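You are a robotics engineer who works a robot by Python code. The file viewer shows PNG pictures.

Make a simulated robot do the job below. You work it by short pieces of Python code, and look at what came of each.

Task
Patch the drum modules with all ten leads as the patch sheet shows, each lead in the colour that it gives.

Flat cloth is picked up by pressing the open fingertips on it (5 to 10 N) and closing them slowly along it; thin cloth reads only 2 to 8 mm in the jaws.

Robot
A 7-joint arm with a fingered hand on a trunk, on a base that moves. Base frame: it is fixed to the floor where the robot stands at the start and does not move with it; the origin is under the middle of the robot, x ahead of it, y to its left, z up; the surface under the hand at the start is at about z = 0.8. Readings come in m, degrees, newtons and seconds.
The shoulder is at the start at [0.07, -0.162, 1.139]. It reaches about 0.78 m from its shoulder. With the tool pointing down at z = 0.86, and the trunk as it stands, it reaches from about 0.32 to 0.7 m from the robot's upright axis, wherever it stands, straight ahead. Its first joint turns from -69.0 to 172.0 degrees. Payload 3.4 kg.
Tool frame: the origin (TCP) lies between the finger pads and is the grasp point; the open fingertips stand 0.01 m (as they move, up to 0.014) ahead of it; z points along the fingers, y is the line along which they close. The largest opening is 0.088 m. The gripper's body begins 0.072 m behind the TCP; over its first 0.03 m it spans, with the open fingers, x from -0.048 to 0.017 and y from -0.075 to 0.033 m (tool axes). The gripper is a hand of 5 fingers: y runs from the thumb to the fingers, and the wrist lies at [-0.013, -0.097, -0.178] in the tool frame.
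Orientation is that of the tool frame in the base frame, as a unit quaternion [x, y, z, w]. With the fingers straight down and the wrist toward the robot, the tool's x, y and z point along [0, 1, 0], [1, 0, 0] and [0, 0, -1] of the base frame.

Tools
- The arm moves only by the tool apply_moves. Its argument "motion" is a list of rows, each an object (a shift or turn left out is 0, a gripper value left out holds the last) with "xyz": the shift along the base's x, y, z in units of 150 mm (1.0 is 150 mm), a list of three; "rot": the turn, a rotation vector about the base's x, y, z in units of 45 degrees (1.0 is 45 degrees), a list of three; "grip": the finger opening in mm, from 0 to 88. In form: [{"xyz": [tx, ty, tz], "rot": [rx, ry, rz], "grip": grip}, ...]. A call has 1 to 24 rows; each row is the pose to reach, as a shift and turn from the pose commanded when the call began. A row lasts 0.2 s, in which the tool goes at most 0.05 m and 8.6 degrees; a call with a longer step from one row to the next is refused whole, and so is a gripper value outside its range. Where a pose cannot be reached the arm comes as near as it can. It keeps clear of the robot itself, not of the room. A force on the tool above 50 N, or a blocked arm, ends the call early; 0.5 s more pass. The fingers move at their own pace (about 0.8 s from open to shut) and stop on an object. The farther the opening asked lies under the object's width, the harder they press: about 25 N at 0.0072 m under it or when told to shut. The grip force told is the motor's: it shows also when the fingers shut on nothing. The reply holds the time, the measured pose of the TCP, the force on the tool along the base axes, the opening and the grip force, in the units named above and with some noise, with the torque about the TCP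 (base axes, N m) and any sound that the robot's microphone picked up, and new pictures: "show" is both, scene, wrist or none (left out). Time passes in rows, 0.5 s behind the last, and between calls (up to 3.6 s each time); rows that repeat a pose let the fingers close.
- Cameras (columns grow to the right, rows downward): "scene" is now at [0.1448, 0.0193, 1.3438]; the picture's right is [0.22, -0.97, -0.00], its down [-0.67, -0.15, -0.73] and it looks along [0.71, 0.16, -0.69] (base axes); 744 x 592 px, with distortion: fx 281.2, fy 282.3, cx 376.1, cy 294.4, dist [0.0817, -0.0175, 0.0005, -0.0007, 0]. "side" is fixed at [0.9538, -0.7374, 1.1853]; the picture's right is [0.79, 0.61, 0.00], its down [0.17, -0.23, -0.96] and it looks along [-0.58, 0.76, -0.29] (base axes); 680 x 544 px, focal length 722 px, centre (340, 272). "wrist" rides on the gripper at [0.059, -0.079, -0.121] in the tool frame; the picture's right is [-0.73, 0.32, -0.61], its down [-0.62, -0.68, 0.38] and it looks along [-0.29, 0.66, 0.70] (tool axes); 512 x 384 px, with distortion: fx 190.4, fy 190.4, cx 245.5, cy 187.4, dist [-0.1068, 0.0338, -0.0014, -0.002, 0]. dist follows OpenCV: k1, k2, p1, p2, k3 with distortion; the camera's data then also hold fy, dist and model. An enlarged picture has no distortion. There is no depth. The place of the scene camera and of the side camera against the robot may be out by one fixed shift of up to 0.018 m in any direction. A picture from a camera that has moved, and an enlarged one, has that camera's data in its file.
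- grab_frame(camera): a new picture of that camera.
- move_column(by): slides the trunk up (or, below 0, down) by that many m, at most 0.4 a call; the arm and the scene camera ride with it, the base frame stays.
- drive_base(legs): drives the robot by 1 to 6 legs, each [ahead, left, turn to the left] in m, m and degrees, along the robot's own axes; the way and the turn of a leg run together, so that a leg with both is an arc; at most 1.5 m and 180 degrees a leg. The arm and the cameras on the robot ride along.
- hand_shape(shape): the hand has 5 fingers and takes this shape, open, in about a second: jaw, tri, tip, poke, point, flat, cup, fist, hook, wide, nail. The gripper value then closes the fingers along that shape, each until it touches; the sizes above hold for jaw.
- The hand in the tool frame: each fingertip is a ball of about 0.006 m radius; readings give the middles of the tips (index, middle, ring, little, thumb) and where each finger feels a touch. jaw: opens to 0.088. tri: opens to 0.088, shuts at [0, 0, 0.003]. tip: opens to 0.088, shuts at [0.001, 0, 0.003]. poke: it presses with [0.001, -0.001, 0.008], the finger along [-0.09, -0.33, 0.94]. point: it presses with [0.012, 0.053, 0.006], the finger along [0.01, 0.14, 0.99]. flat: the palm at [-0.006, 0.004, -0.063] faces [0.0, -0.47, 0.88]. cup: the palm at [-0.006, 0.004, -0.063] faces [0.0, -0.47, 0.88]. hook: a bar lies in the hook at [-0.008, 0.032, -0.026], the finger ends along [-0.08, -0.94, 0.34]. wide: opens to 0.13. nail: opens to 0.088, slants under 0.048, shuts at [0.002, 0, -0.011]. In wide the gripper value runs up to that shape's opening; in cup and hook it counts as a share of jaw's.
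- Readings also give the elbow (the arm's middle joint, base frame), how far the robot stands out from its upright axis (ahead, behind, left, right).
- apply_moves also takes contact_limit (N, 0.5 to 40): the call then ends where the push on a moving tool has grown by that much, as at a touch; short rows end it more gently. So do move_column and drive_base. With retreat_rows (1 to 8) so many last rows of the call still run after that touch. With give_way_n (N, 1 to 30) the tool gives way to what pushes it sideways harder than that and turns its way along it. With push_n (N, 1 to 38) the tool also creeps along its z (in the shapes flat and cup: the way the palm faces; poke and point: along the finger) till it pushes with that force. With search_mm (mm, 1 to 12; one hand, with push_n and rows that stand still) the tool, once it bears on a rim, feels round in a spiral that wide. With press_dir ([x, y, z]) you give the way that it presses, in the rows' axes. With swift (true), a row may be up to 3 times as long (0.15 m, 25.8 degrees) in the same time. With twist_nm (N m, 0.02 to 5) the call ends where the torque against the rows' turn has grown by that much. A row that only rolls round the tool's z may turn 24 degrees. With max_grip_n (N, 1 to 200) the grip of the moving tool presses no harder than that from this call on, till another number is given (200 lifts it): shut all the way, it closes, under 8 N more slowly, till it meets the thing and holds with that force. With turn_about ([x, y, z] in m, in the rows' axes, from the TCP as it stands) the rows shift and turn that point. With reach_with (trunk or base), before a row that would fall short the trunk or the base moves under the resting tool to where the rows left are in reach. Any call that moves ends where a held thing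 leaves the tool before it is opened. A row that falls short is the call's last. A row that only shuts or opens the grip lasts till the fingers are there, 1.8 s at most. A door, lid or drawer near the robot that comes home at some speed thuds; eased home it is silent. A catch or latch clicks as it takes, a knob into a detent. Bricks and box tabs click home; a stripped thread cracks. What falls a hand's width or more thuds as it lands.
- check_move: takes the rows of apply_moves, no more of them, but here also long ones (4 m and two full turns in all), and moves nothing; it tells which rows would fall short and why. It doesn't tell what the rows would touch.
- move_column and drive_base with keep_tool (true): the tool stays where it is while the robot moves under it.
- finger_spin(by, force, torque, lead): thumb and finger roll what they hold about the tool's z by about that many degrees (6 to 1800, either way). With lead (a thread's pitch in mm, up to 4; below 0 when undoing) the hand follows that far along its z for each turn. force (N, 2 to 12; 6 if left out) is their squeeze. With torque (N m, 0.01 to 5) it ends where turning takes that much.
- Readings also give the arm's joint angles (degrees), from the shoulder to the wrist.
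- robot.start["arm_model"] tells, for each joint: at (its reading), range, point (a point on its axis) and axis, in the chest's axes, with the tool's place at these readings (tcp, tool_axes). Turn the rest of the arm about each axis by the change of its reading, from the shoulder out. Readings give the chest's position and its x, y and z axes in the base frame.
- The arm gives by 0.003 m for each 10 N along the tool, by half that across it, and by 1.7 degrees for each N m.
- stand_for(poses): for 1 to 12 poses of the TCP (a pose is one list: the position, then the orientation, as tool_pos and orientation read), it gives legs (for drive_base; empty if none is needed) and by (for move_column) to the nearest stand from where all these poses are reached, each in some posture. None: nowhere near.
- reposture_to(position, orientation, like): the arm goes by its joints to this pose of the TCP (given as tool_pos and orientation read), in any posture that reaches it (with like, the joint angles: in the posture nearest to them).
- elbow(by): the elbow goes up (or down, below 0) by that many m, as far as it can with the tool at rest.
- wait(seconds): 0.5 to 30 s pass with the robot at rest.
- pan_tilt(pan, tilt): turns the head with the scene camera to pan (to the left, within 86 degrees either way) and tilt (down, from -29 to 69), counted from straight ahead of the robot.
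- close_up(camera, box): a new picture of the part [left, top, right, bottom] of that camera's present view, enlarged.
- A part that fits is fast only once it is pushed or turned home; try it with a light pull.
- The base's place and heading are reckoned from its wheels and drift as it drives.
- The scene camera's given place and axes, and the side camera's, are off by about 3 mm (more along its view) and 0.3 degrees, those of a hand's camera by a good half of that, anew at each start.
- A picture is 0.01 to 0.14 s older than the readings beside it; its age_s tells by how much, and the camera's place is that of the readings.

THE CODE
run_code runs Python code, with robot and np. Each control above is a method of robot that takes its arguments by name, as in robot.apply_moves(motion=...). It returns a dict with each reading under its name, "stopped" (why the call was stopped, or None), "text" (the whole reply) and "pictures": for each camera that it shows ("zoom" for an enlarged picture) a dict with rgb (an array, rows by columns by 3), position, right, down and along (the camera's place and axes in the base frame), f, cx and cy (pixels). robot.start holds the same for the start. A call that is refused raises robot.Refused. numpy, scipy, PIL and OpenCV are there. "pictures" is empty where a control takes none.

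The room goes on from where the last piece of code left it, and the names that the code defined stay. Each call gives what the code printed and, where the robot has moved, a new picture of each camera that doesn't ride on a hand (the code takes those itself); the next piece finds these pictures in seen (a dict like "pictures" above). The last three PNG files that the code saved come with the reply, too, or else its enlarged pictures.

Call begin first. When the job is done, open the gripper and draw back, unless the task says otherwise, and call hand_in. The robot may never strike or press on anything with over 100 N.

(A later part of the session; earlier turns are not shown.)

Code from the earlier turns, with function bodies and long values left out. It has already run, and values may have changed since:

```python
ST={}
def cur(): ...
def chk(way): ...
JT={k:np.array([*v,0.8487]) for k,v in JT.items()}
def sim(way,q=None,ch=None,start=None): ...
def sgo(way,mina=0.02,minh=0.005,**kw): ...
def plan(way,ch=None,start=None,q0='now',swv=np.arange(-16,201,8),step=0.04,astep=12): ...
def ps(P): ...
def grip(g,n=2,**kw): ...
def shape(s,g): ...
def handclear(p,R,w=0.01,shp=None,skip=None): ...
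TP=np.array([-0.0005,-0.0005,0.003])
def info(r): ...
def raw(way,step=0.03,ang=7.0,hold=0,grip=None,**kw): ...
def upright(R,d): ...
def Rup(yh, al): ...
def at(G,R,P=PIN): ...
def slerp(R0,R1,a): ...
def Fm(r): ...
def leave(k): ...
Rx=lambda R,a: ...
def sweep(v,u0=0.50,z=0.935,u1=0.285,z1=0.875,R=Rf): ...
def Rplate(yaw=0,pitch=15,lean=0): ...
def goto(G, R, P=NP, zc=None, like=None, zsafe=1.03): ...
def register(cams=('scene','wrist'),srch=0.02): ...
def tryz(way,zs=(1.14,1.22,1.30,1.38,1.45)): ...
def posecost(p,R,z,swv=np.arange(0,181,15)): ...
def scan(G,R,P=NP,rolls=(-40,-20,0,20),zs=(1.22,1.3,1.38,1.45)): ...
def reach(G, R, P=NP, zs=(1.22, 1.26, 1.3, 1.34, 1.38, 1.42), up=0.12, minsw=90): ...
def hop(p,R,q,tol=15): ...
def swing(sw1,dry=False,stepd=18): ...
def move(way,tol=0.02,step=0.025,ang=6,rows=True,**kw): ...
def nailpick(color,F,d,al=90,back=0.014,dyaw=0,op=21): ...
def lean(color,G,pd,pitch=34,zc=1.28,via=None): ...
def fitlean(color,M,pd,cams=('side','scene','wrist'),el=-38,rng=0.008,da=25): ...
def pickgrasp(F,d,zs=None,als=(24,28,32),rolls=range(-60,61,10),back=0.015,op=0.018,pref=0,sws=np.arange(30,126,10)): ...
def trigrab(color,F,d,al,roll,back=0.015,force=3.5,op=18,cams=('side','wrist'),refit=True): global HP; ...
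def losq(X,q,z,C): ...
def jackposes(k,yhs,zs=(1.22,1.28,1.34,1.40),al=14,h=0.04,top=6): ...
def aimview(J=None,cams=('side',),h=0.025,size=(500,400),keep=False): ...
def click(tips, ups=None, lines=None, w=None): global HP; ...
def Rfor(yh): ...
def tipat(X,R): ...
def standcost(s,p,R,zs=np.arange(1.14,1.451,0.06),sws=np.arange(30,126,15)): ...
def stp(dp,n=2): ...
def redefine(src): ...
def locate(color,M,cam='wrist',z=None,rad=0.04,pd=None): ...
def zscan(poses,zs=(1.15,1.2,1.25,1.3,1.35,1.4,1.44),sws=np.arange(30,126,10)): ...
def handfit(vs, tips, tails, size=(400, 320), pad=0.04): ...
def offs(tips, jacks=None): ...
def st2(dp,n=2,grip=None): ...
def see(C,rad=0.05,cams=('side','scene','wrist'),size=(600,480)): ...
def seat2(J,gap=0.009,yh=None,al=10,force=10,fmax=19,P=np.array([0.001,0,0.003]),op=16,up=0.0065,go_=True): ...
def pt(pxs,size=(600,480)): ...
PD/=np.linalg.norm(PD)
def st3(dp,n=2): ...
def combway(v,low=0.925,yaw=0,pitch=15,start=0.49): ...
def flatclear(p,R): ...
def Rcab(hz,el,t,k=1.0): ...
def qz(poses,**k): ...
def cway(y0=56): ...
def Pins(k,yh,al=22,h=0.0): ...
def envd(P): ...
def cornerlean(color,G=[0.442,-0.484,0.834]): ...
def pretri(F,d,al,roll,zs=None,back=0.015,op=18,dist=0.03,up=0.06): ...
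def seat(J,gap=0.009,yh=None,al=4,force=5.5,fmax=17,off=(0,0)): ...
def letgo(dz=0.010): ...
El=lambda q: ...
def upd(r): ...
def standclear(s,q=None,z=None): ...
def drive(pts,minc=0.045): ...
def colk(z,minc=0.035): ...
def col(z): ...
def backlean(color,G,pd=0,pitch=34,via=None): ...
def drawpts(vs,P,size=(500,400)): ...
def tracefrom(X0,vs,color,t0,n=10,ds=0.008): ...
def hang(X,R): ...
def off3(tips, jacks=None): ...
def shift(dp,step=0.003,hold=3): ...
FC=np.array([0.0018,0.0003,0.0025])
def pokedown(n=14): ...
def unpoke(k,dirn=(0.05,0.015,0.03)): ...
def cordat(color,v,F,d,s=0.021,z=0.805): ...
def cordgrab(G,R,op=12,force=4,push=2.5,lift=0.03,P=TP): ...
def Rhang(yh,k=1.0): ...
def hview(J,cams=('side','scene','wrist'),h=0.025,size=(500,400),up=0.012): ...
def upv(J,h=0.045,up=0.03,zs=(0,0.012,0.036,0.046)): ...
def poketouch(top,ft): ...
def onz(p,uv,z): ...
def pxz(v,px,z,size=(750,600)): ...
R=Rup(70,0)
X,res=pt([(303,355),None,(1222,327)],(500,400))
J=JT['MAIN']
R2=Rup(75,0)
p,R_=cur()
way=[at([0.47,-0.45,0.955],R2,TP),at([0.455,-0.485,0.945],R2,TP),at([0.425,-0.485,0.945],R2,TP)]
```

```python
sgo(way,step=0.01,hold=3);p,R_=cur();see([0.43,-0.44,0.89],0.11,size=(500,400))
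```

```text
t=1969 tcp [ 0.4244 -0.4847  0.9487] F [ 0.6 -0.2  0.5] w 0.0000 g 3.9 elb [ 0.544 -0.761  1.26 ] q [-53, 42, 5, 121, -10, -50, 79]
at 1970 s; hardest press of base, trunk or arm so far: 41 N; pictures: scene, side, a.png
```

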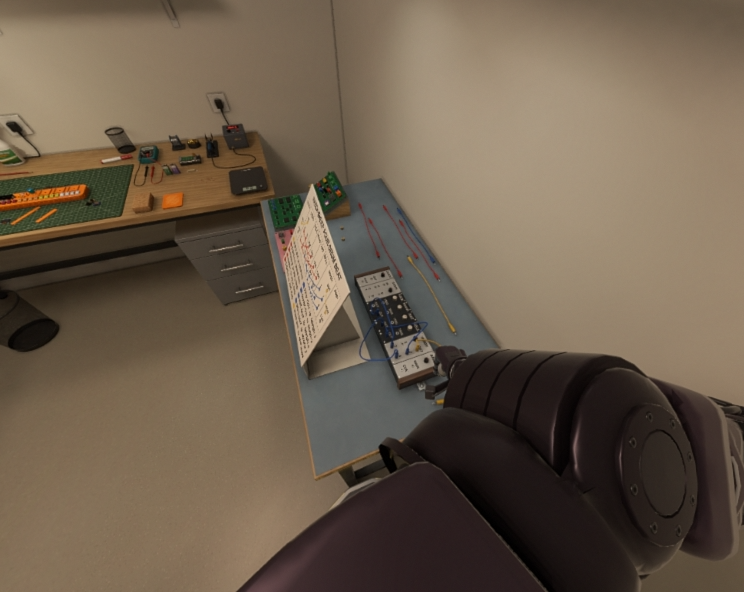

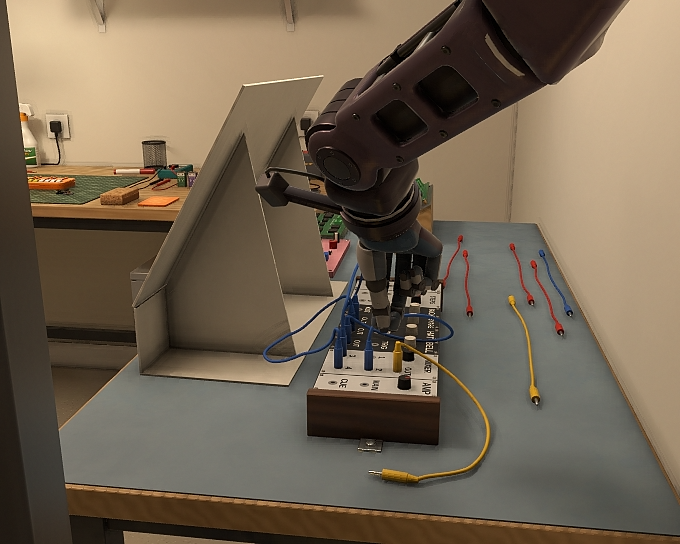

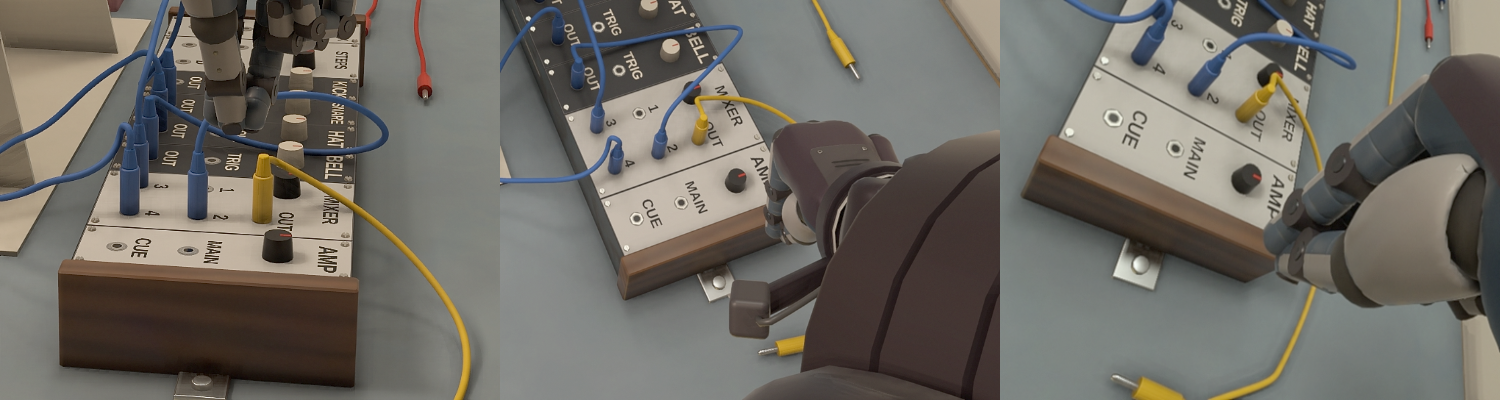

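```python
grip(12,3)
F,d,e,v=locate('y',[0.435,-0.52,0.807],'wrist',pd=180)
G,hd=cordat('y',v,F,d,s=0.028);print(G,hd)
for yh in (hd+90,):
    R=Rup(yh,0);print(yh,handclear(*at(G,R,TP),0.012,'tri'),sim([at(G+[0,0,0.05],R,TP),at(G,R,TP)]))
see(G,0.06,cams=('side','wrist'),size=(750,600));drawpts(ST['vs'],[G,F],(750,600))
```

```text
plug mid [ 0.4392 -0.5165  0.807 ] ang 171.5 err 0.30
cord [ 0.4851 -0.5056] heading away 26
[ 0.4851 -0.5056  0.805 ] 26.292666230873156
116.29266623087315 [(-4.0, 'mat', [0, -12, 3]), (23.0, 'cheek', [-9, 30, -23]), (24.0, 'case', [-9, 30, -23])] {'q': array([-35.,  42.,  -8.,  66., -26.,  14.,  64.]), 'arm': 0.084, 'hand': 0.026, 'marg': 11, 'err': 0.0, 'jump': 10, 'sw': 119}
at 1973 s; hardest press of base, trunk or arm so far: 41 N; pictures: scene, side, a.png
```

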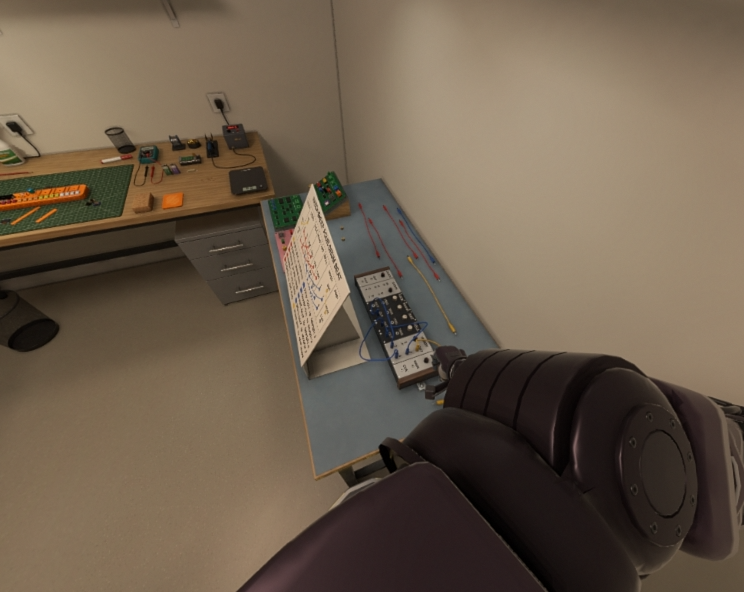

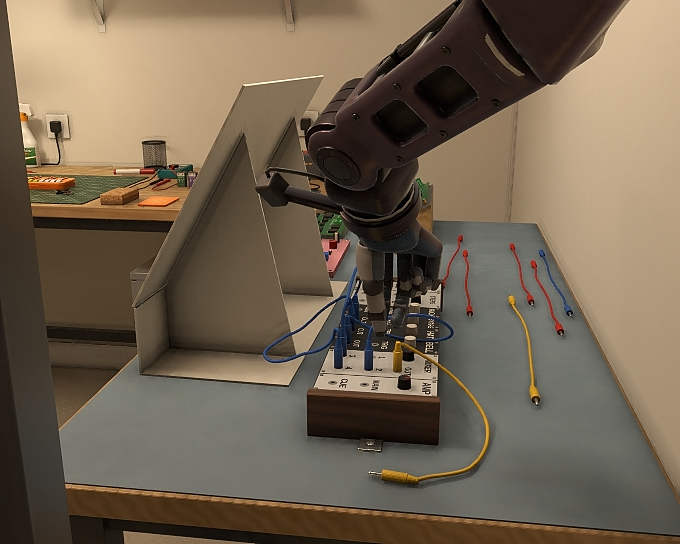

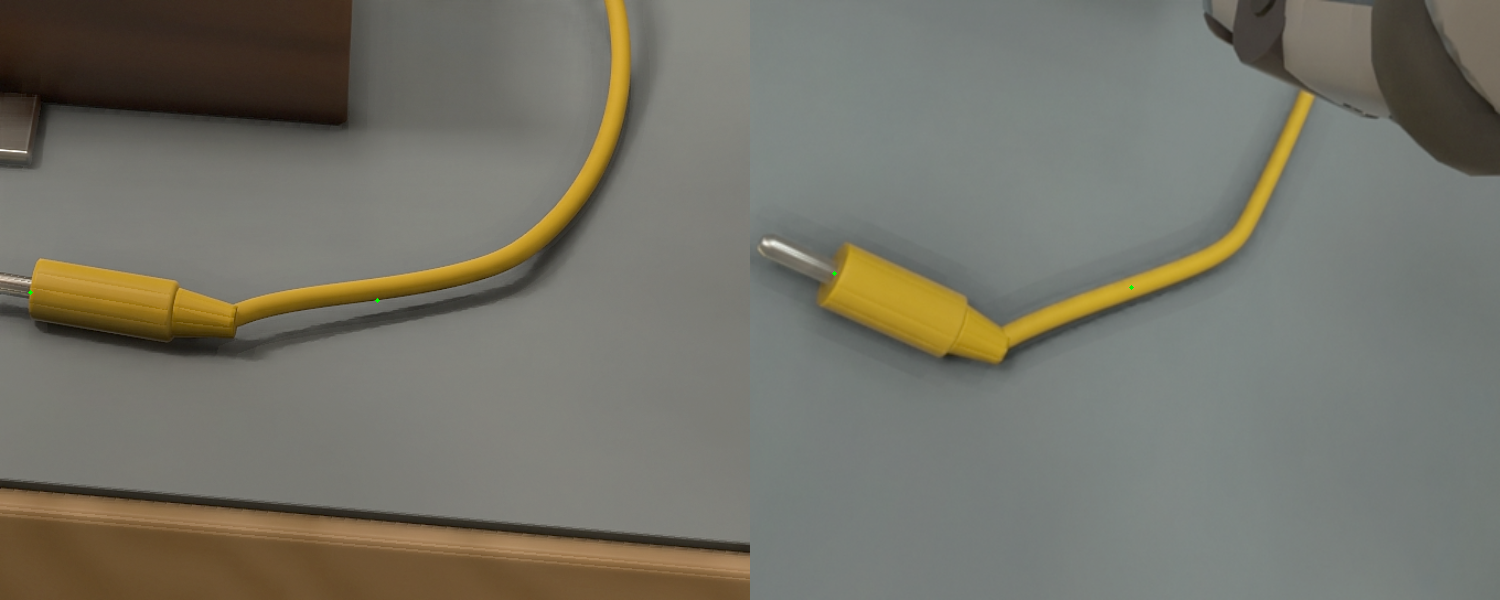

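```python
G,hd=cordat('y',v,F,d,s=0.023);G[1]-=0.001;R=Rup(113,0)
sgo([at([0.46,-0.50,0.90],slerp(R2,R,0.6),TP),at(G+[0,0,0.04],R,TP)],step=0.015,quiet=True)
cordgrab(G,R,force=6,push=3,lift=0.025)
p,R_=cur();see(p+[-0.01,0,-0.015],0.05,cams=('side','wrist'),size=(750,600))
```

```text
cord [ 0.4807 -0.5078] heading away 26
touch [ 0.4809 -0.509   0.8102] True
w 0.0001 g 5.7 F [0.3 0.1 2.1] tips [[7.0, -2.2, 1.9], [-7.6, 0.6, 4.2], [0.6, -6.5, 3.3]] touch [None, [-11.6, 0.3, 10.7], None]  
w 0.0001 g 6.3 F [0.2 0.3 0. ] tips [[7.0, -2.2, 1.9], [-7.2, 2.4, 5.3], [0.6, -6.5, 3.3]] touch [None, None, None]
at 1982 s; hardest press of base, trunk or arm so far: 41 N; pictures: scene, side, a.png
```

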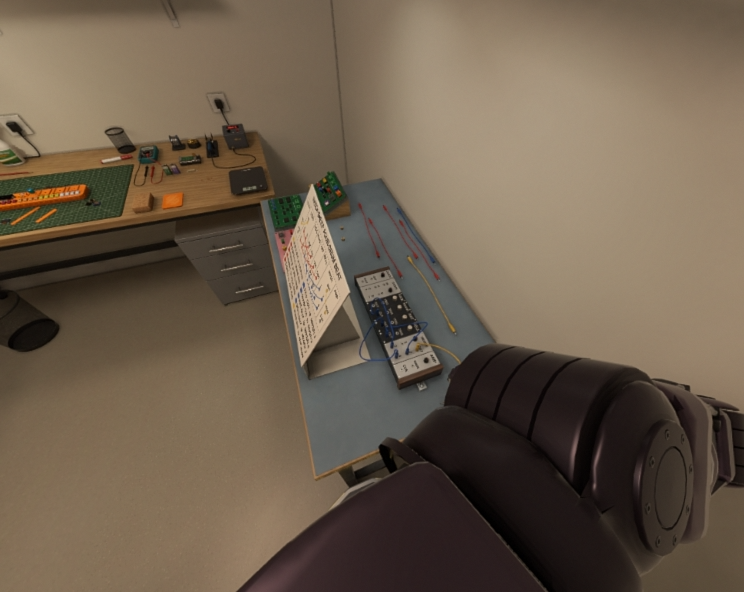

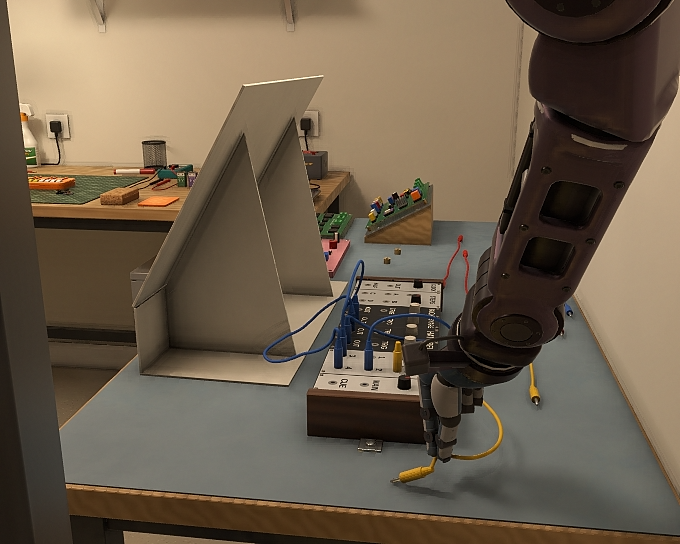

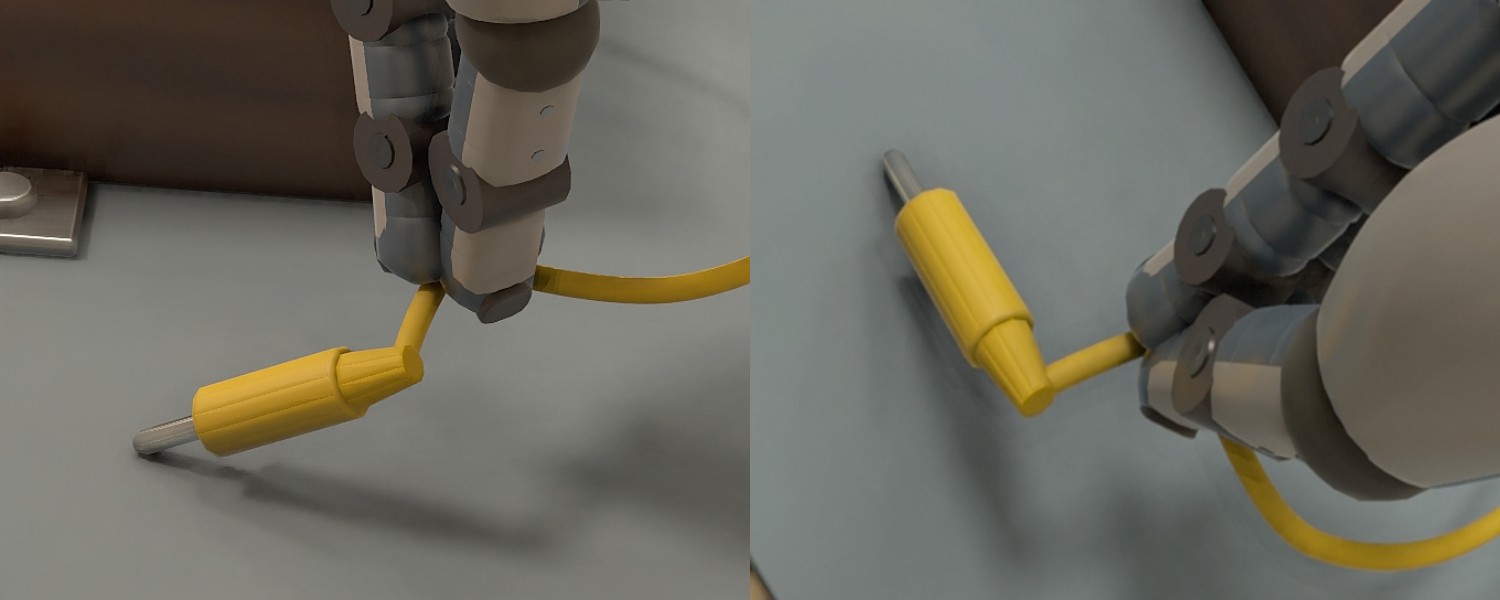

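```python
way=[at([0.47,-0.505,0.88],R,TP),at([0.46,-0.48,0.935],R,TP),at([0.425,-0.41,0.935],Rup(105,0),TP)];print(sim(way))
sgo(way,step=0.01,hold=3);p,R_=cur();see(p+[-0.01,-0.01,-0.04],0.07,size=(500,400))
```

```text
{'q': array([-41.,  67., -11., 104.,  -3., -23.,  75.]), 'arm': 0.058, 'hand': 0.065, 'marg': 3, 'err': 0.0, 'jump': 9, 'sw': 119}
t=1987 tcp [ 0.4255 -0.411   0.9388] F [ 0.7  0.  -0.3] w 0.0001 g 5.9 elb [ 0.573 -0.645  1.304] q [-42, 66, -10, 105, -2, -23, 74]
at 1987 s; hardest press of base, trunk or arm so far: 41 N; pictures: scene, side, a.png
```

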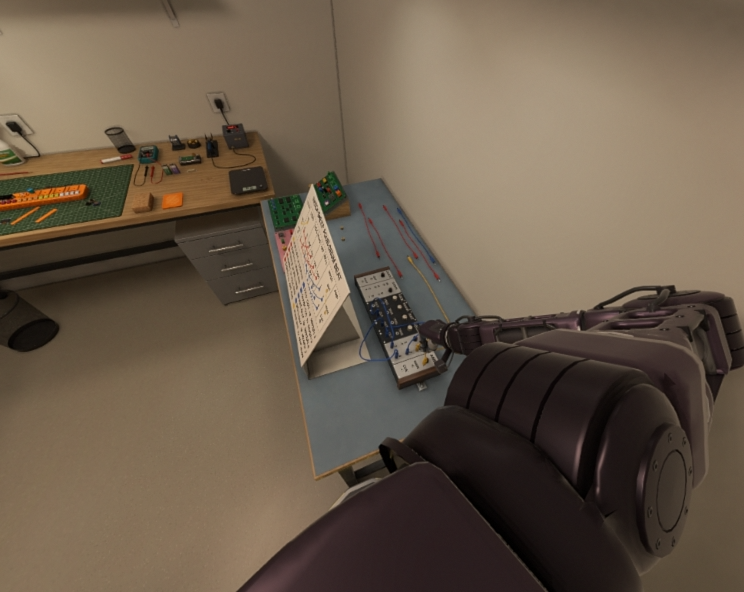

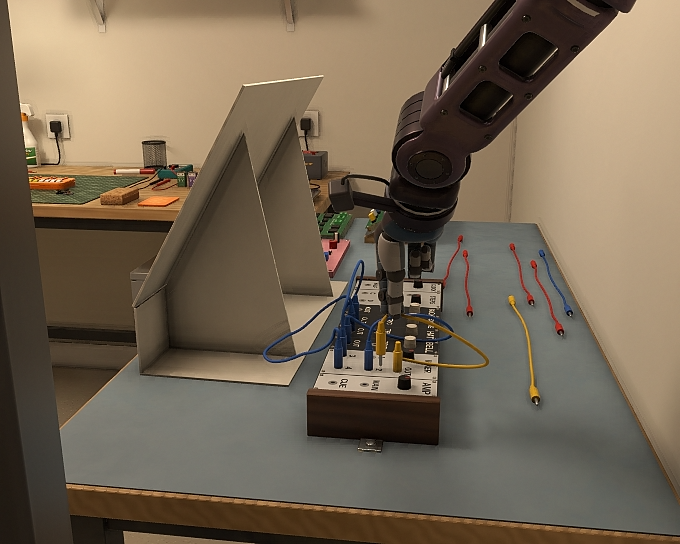

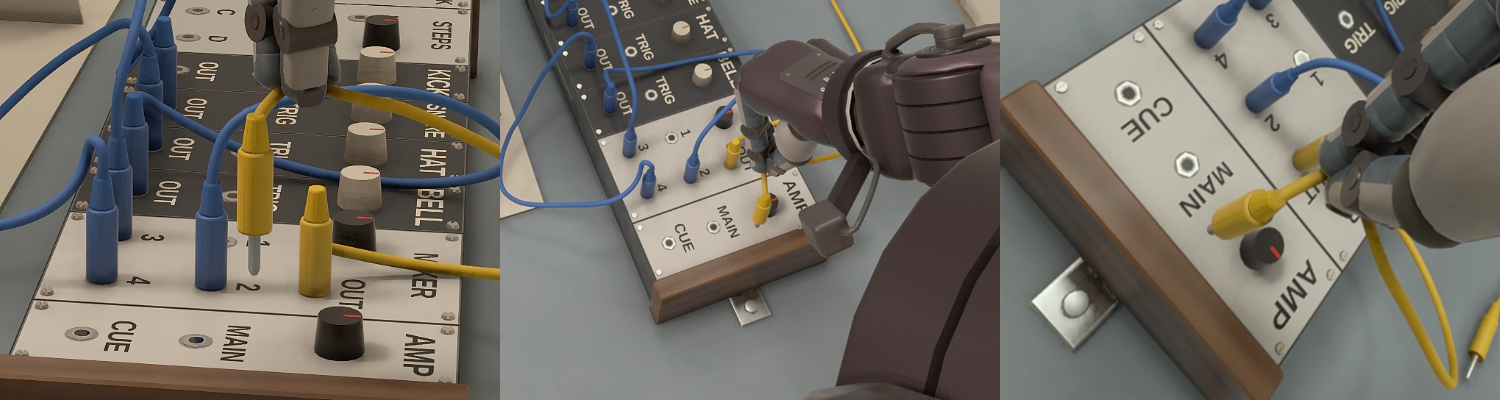

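```python
X,res=pt([(254,275),(758,226),(1208,234)],(500,400));print(X,res)
def aimto(X,dz=0.005):
    d=J+[0,0,dz]-X;p,R=ST['cmd'];return raw([(p+[d[0],d[1],0],R),(p+d,R)],step=0.005,hold=4)
aimto(X);hview(J)
```

```text
[ 0.4174 -0.4325  0.8809] [0.4 1.5 1.7]
side [249 310] scene [238 250] wrist [205 218]
at 1990 s; hardest press of base, trunk or arm so far: 41 N; pictures: scene, side, a.png
```

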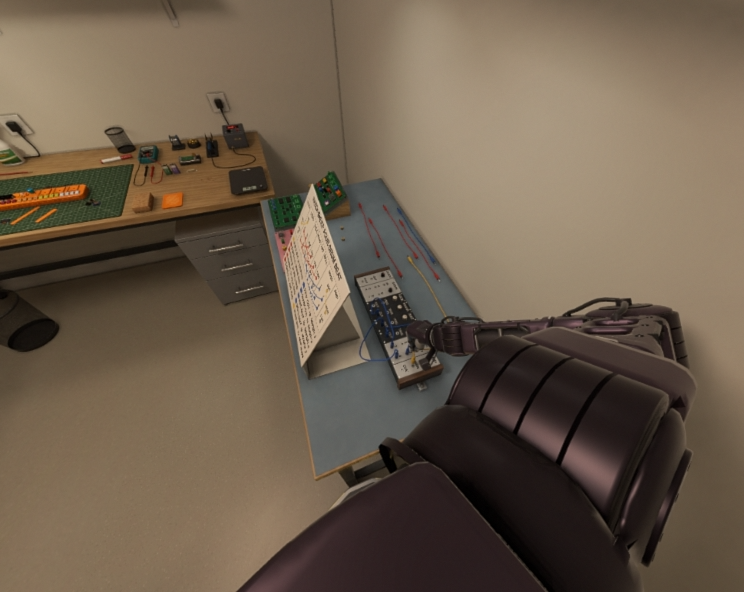

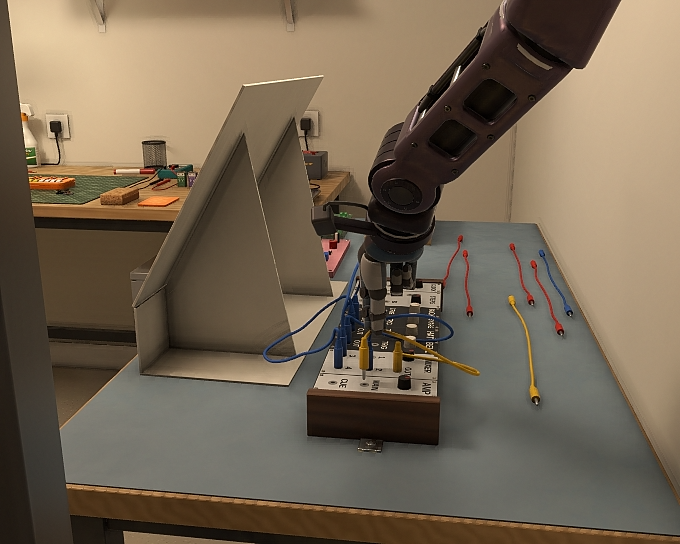

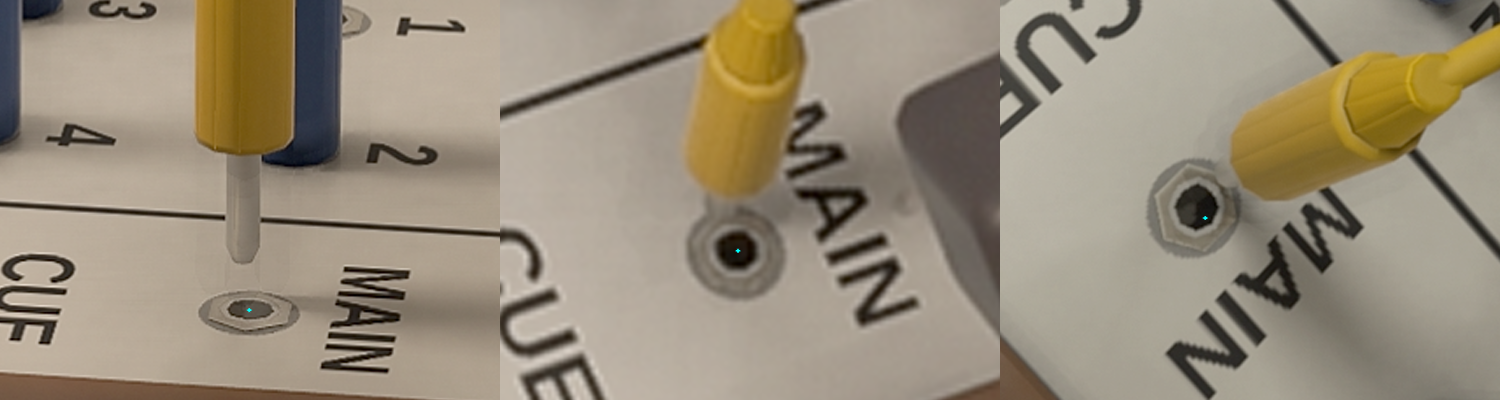

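```python
e=off3([(242,262),(222,210),(217,183)],[(250,310),(235,250),(196,206)])
shift([-e[0],-e[1],0.002-e[2]],hold=4);hview(J,h=0.018,up=0.008)
```

```text
tip - jack [-0.9  2.1  4.3] [0.2 0.6 0.5]
side [249 302] scene [238 247] wrist [206 218]
at 1992 s; hardest press of base, trunk or arm so far: 41 N; pictures: scene, side, a.png
```

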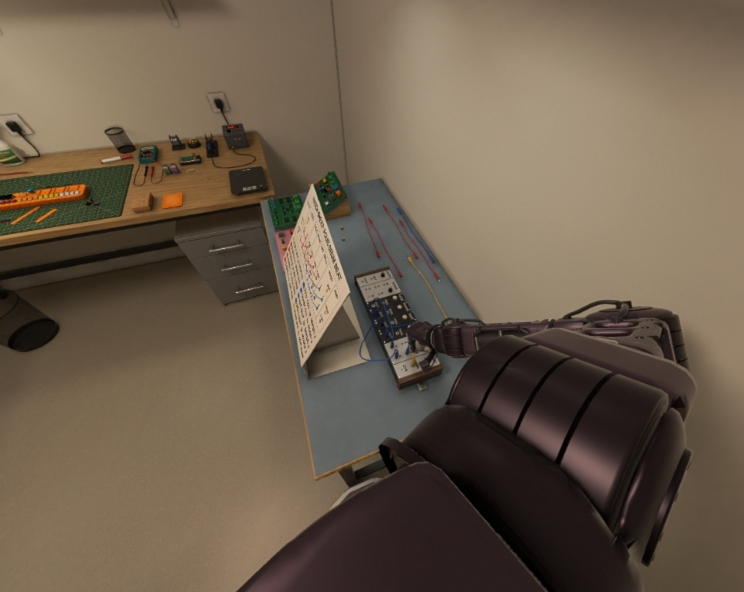

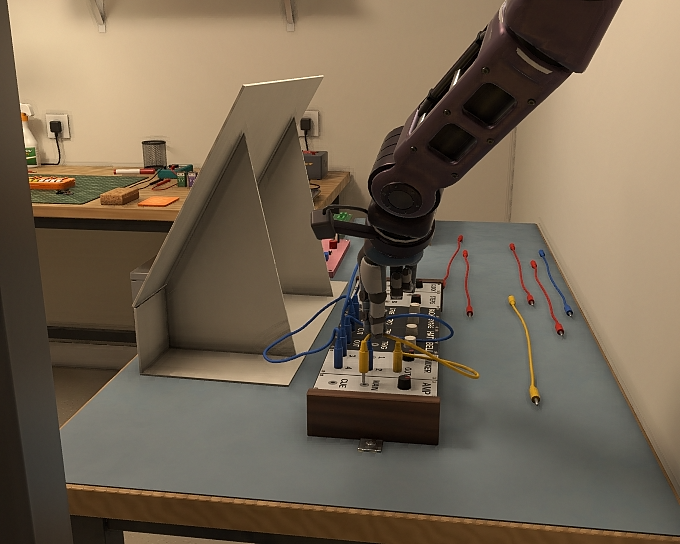

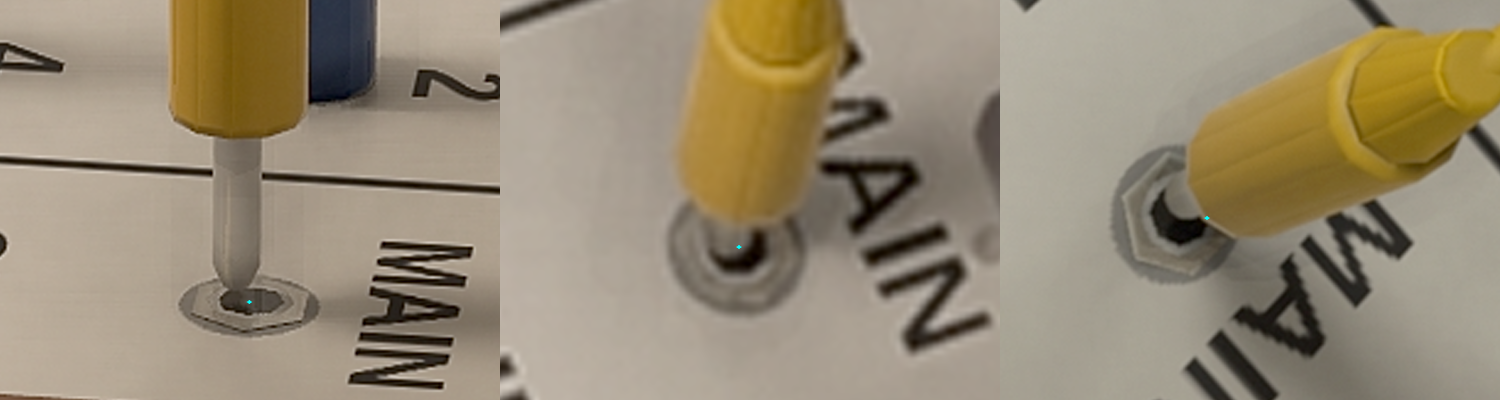

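```python
shift([0.001,0,0],hold=3);shift([0,0,-0.006],step=0.001,hold=3);upv(J,h=0.04,up=0.025)
```

```text
side [248 343] scene [234 265] wrist [189 225]
at 1995 s; hardest press of base, trunk or arm so far: 41 N; pictures: scene, side, a.png
```

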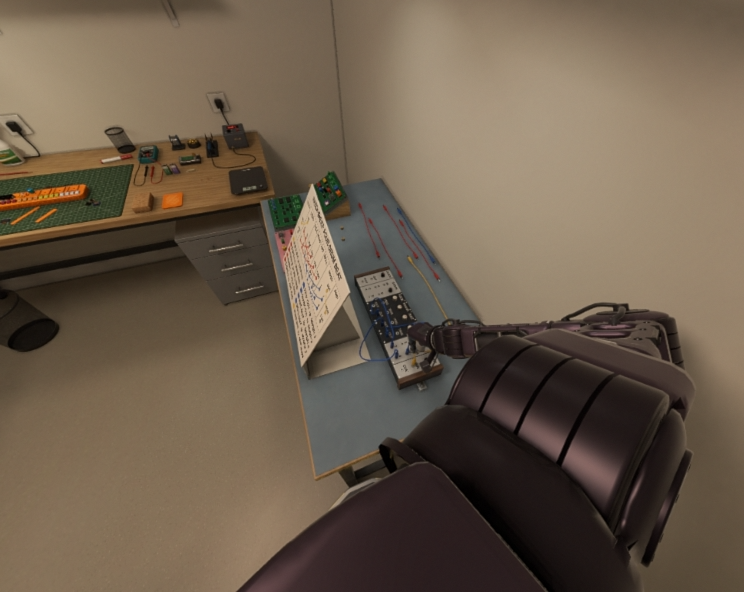

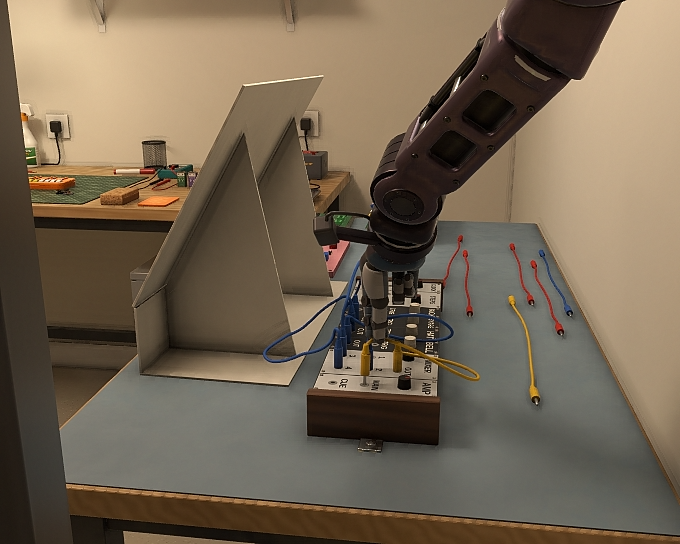

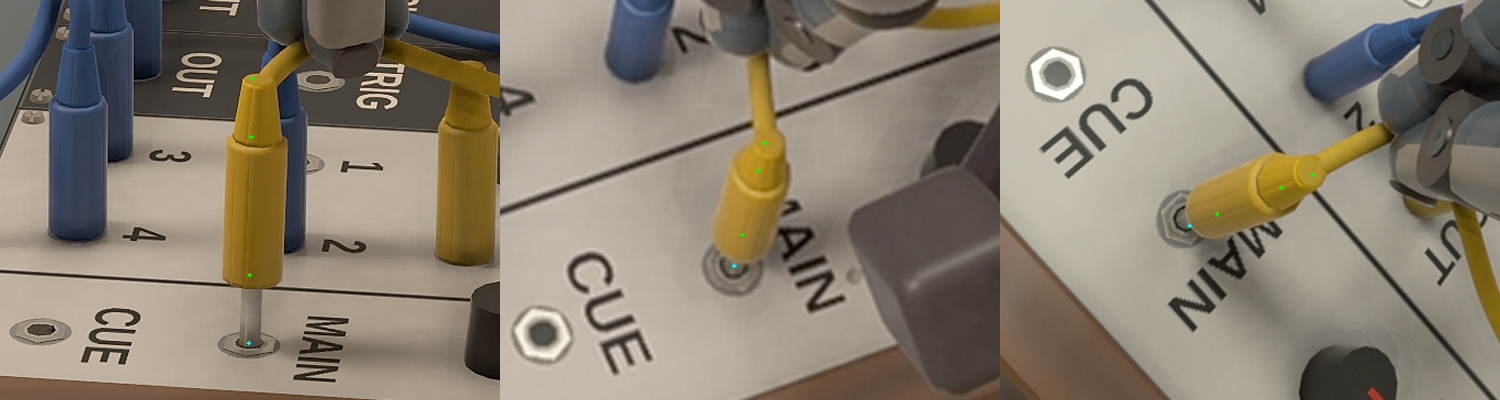

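```python
def release(up=(0,0,0.04)):
    for w in (5,10): r=grip(w,2)
    p,R=ST['cmd'];r=raw([(p+np.array(up),R)],step=0.006,hold=2,contact_limit=3);info(r)
release();upv(J,h=0.05,up=0.03)
```

```text
w 0.0099 g 0.1 F [-0.2 -0.6 -0.7] tips [[7.6, 10.7, 3.0], [-6.4, 10.8, 2.9], [-0.5, -10.5, 2.1]] touch [None, None, None]  
side [248 337] scene [234 263] wrist [199 221]
at 1999 s; hardest press of base, trunk or arm so far: 41 N; pictures: scene, side, a.png
```

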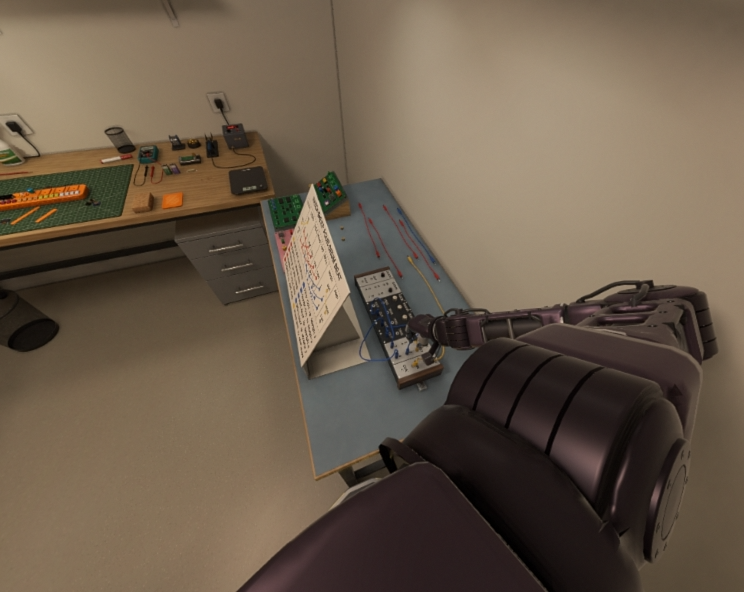

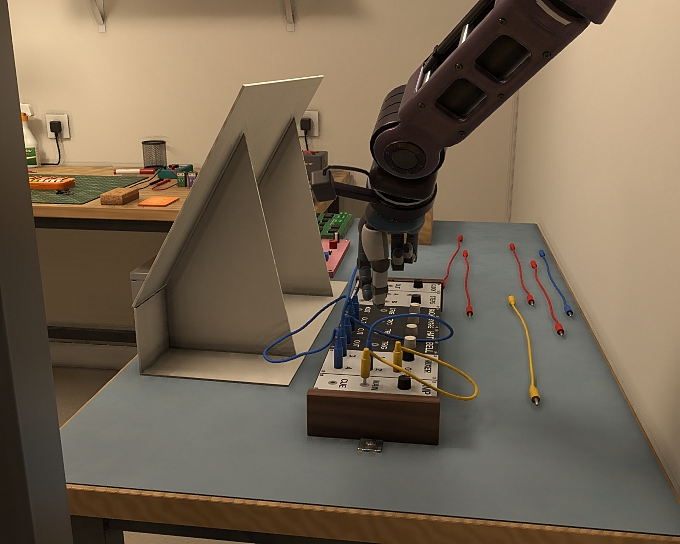

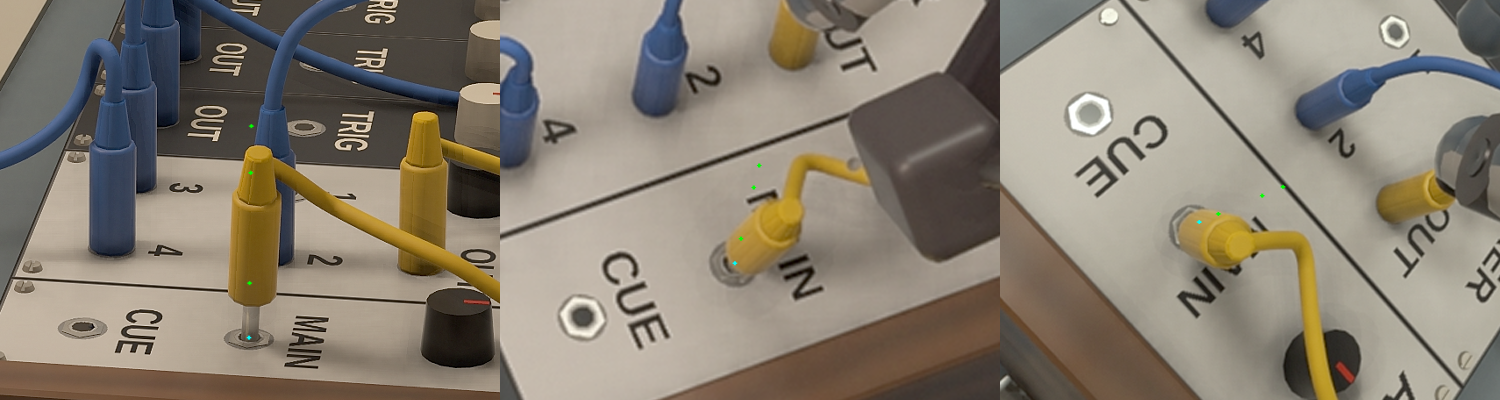

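```python
top=off3([(257,151),(290,211),(238,246)],[(248,338),(232,263),(192,219)])
def pokeat(top,yh=105,h=0.014,up=0.015):
    p,R=ST['cmd']
    if up: raw([(p+[0,0,up],R)],step=0.006,hold=1)
    shape('poke',30);Rp=upright(Rup(yh,0),PD)
    way=[at(J+top+[0,0,0.045],Rp,FC),at(J+top+[0,0,h],Rp,FC)];s=sim(way);print(s)
    if s['marg']<3 or s['jump']>40: move(way[:1]);way=way[1:]
    sgo(way,step=0.012,ang=5,hold=2);hview(J+0,h=0.045,up=0.035)
pokeat(top)
```

```text
tip - jack [  2.6 -11.6  45.7] [0.  0.8 0.8]
{'q': array([-41.,  34.,   7.,  93., -30.,   3.,  72.]), 'arm': 0.072, 'hand': 0.095, 'marg': 20, 'err': 0.0, 'jump': 12, 'sw': 93}
t=2009 tcp [ 0.4043 -0.4215  0.9102] F [-0.7  0.6  0.4] w 0.0000 g 0.0 elb [ 0.509 -0.759  1.216] q [-42, 34, 7, 93, -27, 2, 70] 
side [248 378] scene [230 281] wrist [151 294]
at 2009 s; hardest press of base, trunk or arm so far: 41 N; pictures: scene, side, a.png
```

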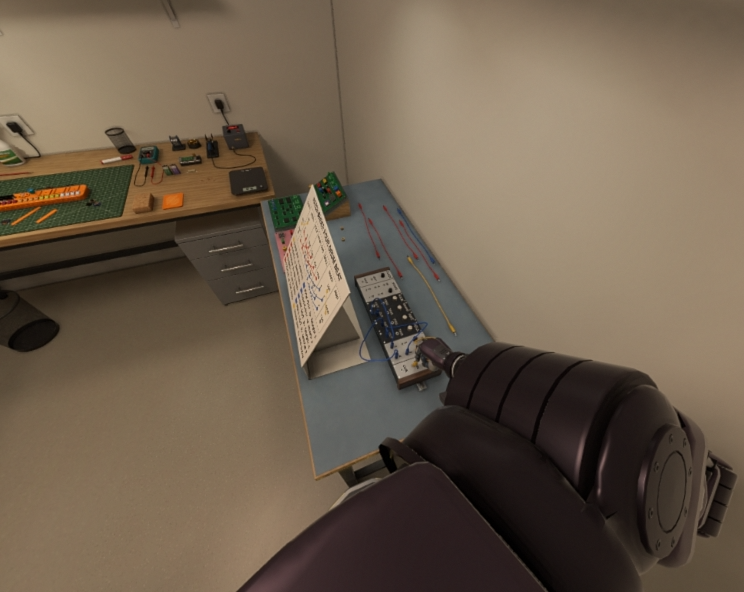

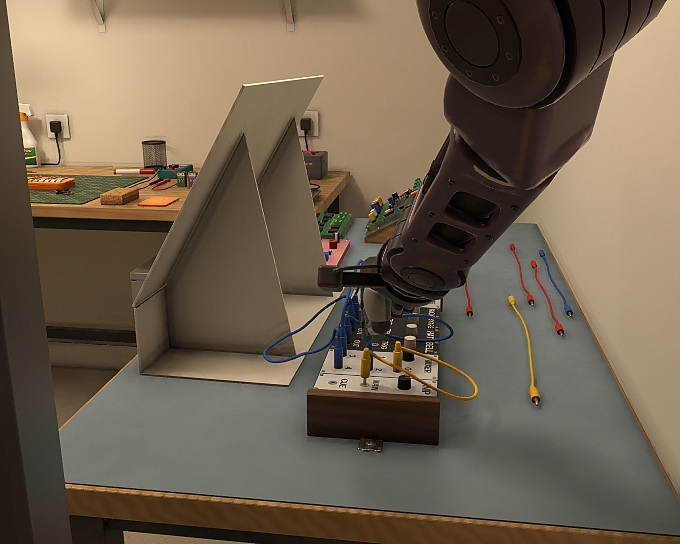

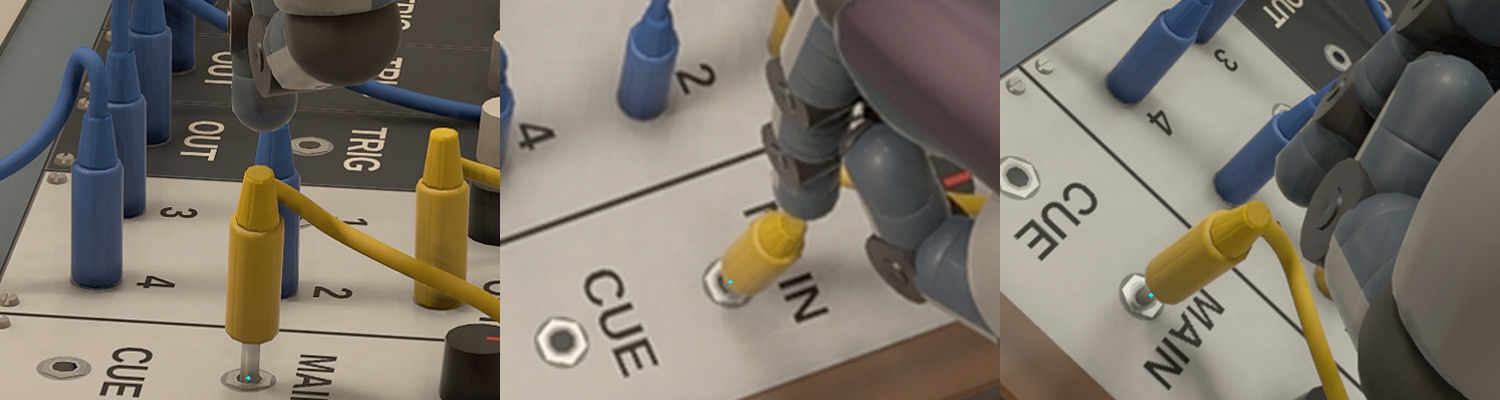

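```python
jk=[(248,379),(228,281),(142,297)]
top=off3([(258,173),(292,223),(257,212)],jk)
ft=off3([(264,100),(304,189),(307,172)],jk)
def steer(top,k=0.95):
    d=-top[:2]*1e3*k;n=int(np.ceil(np.linalg.norm(d)/2.5));rise=np.linalg.norm(d)**2/(2*46)
    for i in range(n):
        f=Fm(ST['r']);st3([d[0]/n,d[1]/n,(0.3 if f[2]>3 else -0.4 if f[2]<1.2 else 0)])
if poketouch(top,ft): steer(top)
upv(J,h=0.04,up=0.03)
```

```text
tip - jack [  2.3 -10.5  45.1] [0.3 0.2 0.4]
tip - jack [  3.  -10.7  58.7] [0.5 0.  0.5]
ft [  2.4 -10.5  59.7] F [ 0.1  0.1 -0. ] None 
ft [  1.1 -11.9  53.7] F [ 0.2 -0.   0.3] None 
ft [  1.3 -11.3  55. ] F [-0.   0.1 -0.3] None 
ft [  2.2 -10.6  53.4] F [ 0.2  0.1 -0.1] None 
ft [  2.9 -10.6  52.4] F [-0.2  0.   0.2] None 
ft [  2.9 -10.6  52.4] F [-0.   0.1 -0.1] None 
ft [  2.7 -14.3  50. ] F [-0.2 -0.4  1. ] [ 0.1  0.7 -6.6] 
ft [  2.  -14.3  49.2] F [ 0.7 -0.   1.9] [-0.7  1.5 -4.5] 
ft [ 3.5 -9.  49.5] F [ 0.2 -0.3  2.4] [ 0.4  0.5 -3.8] 
ft [ 2.3 -9.5 48.7] F [ 0.1 -0.   2.3] [ 0.1  0.6 -5.3] 
ft [  1.6 -14.7  48.1] F [0.2 0.5 1. ] [-0.1  2.2 -4.7] 
ft [ 1.4 -5.9 48.7] F [-0.  -0.3  2.3] [-1.1 -0.2 -4.2] 
ft [ 0.6 -0.6 49.3] F [-0.1 -0.   1.9] [-0.4 -0.9 -4.9] 
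side [248 371] scene [231 279] wrist [154 290]
at 2022 s; hardest press of base, trunk or arm so far: 41 N; pictures: scene, side, a.png
```

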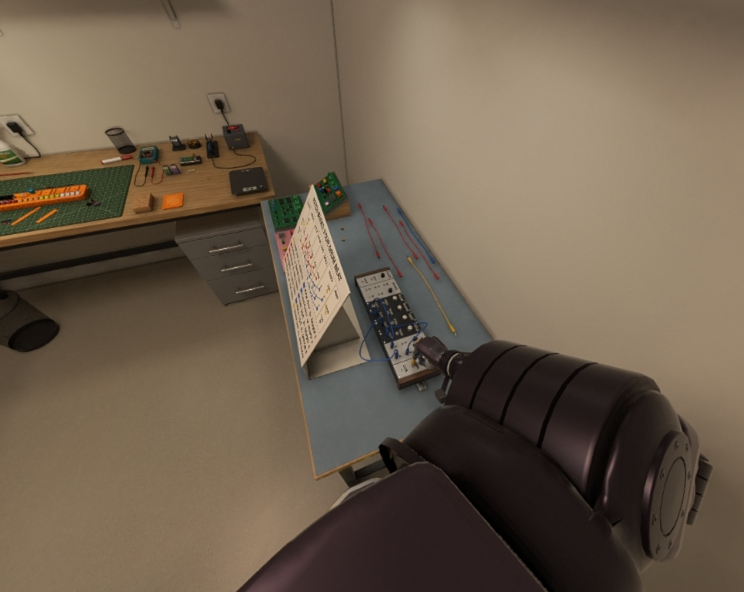

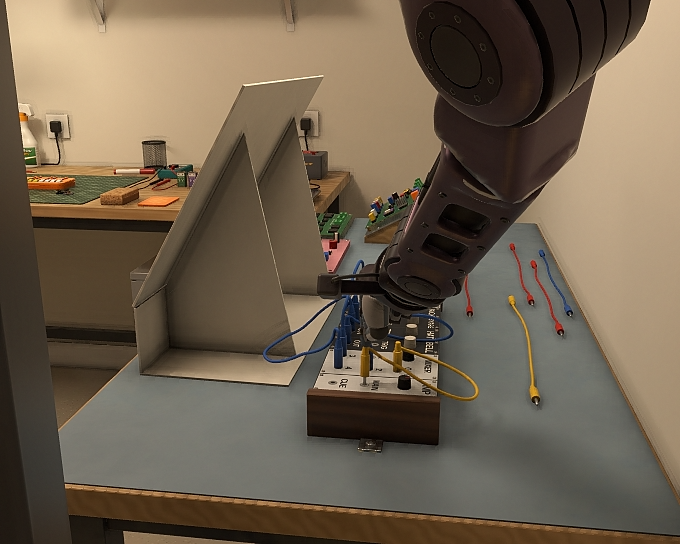

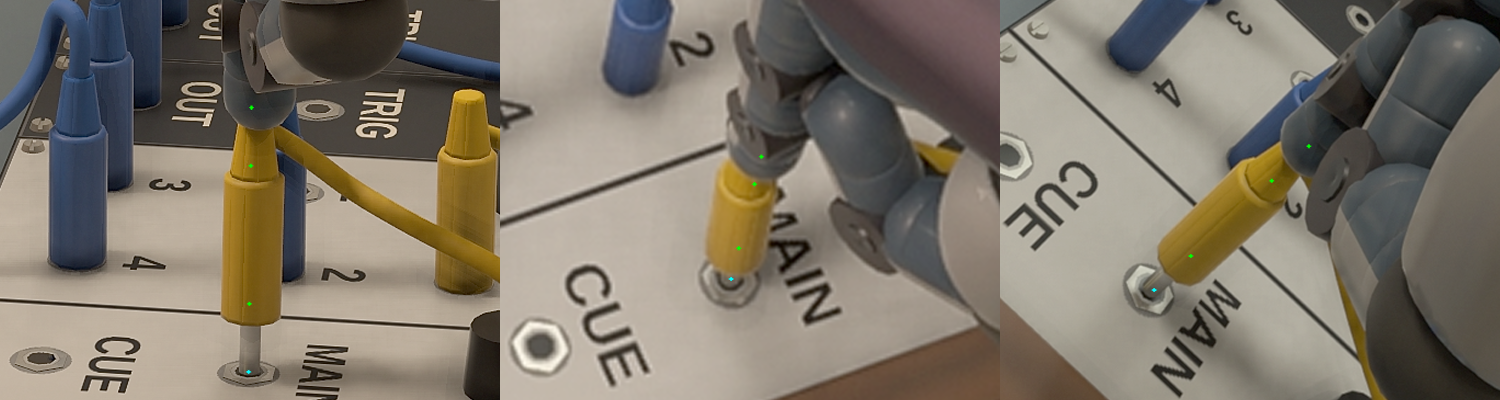

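```python
st3([-0.5,-0.7,0]);ok=pokedown();print(ok);upv(J,h=0.04,up=0.03)
```

```text
ft [ 0.5 -0.7 49.4] F [ 0.4 -0.3  1.5] [-0.6 -0.3 -5.2] 
ft [-0.4 -2.8 47.3] F [-0.4 -0.4  3.3] [ 0.6  1.8 -3.6] 
ft [-2.3 -3.3 44.5] F [-0.  -0.   2.3] [ 1.   0.  -4.6] 
ft [-3.2 -3.8 45. ] F [-0.4  0.1  4. ] [ 1.   0.4 -4.3] 
ft [-1.1 -3.3 43.2] F [ 0.  -0.9  5.4] [ 0.6  0.  -2.3] 
ft [-1.3 -2.9 42.1] F [-0.2 -0.4  7. ] [ 0.6  0.2 -3.3] 
ft [-1.8 -2.7 41.9] F [ 0.2 -0.6  8.3] [ 0.7  0.1 -2.2] 
ft [-1.9 -3.1 38.9] F [ 0.  -0.7  6.9] [ 1.4  0.2 -2.5] 
ft [-0.3 -3.7 39.1] F [ 0.1 -0.3  6.9] [-0.7  1.  -4.8] snap
True
side [248 371] scene [231 279] wrist [151 292]
at 2031 s; hardest press of base, trunk or arm so far: 41 N; pictures: scene, side, a.png
```

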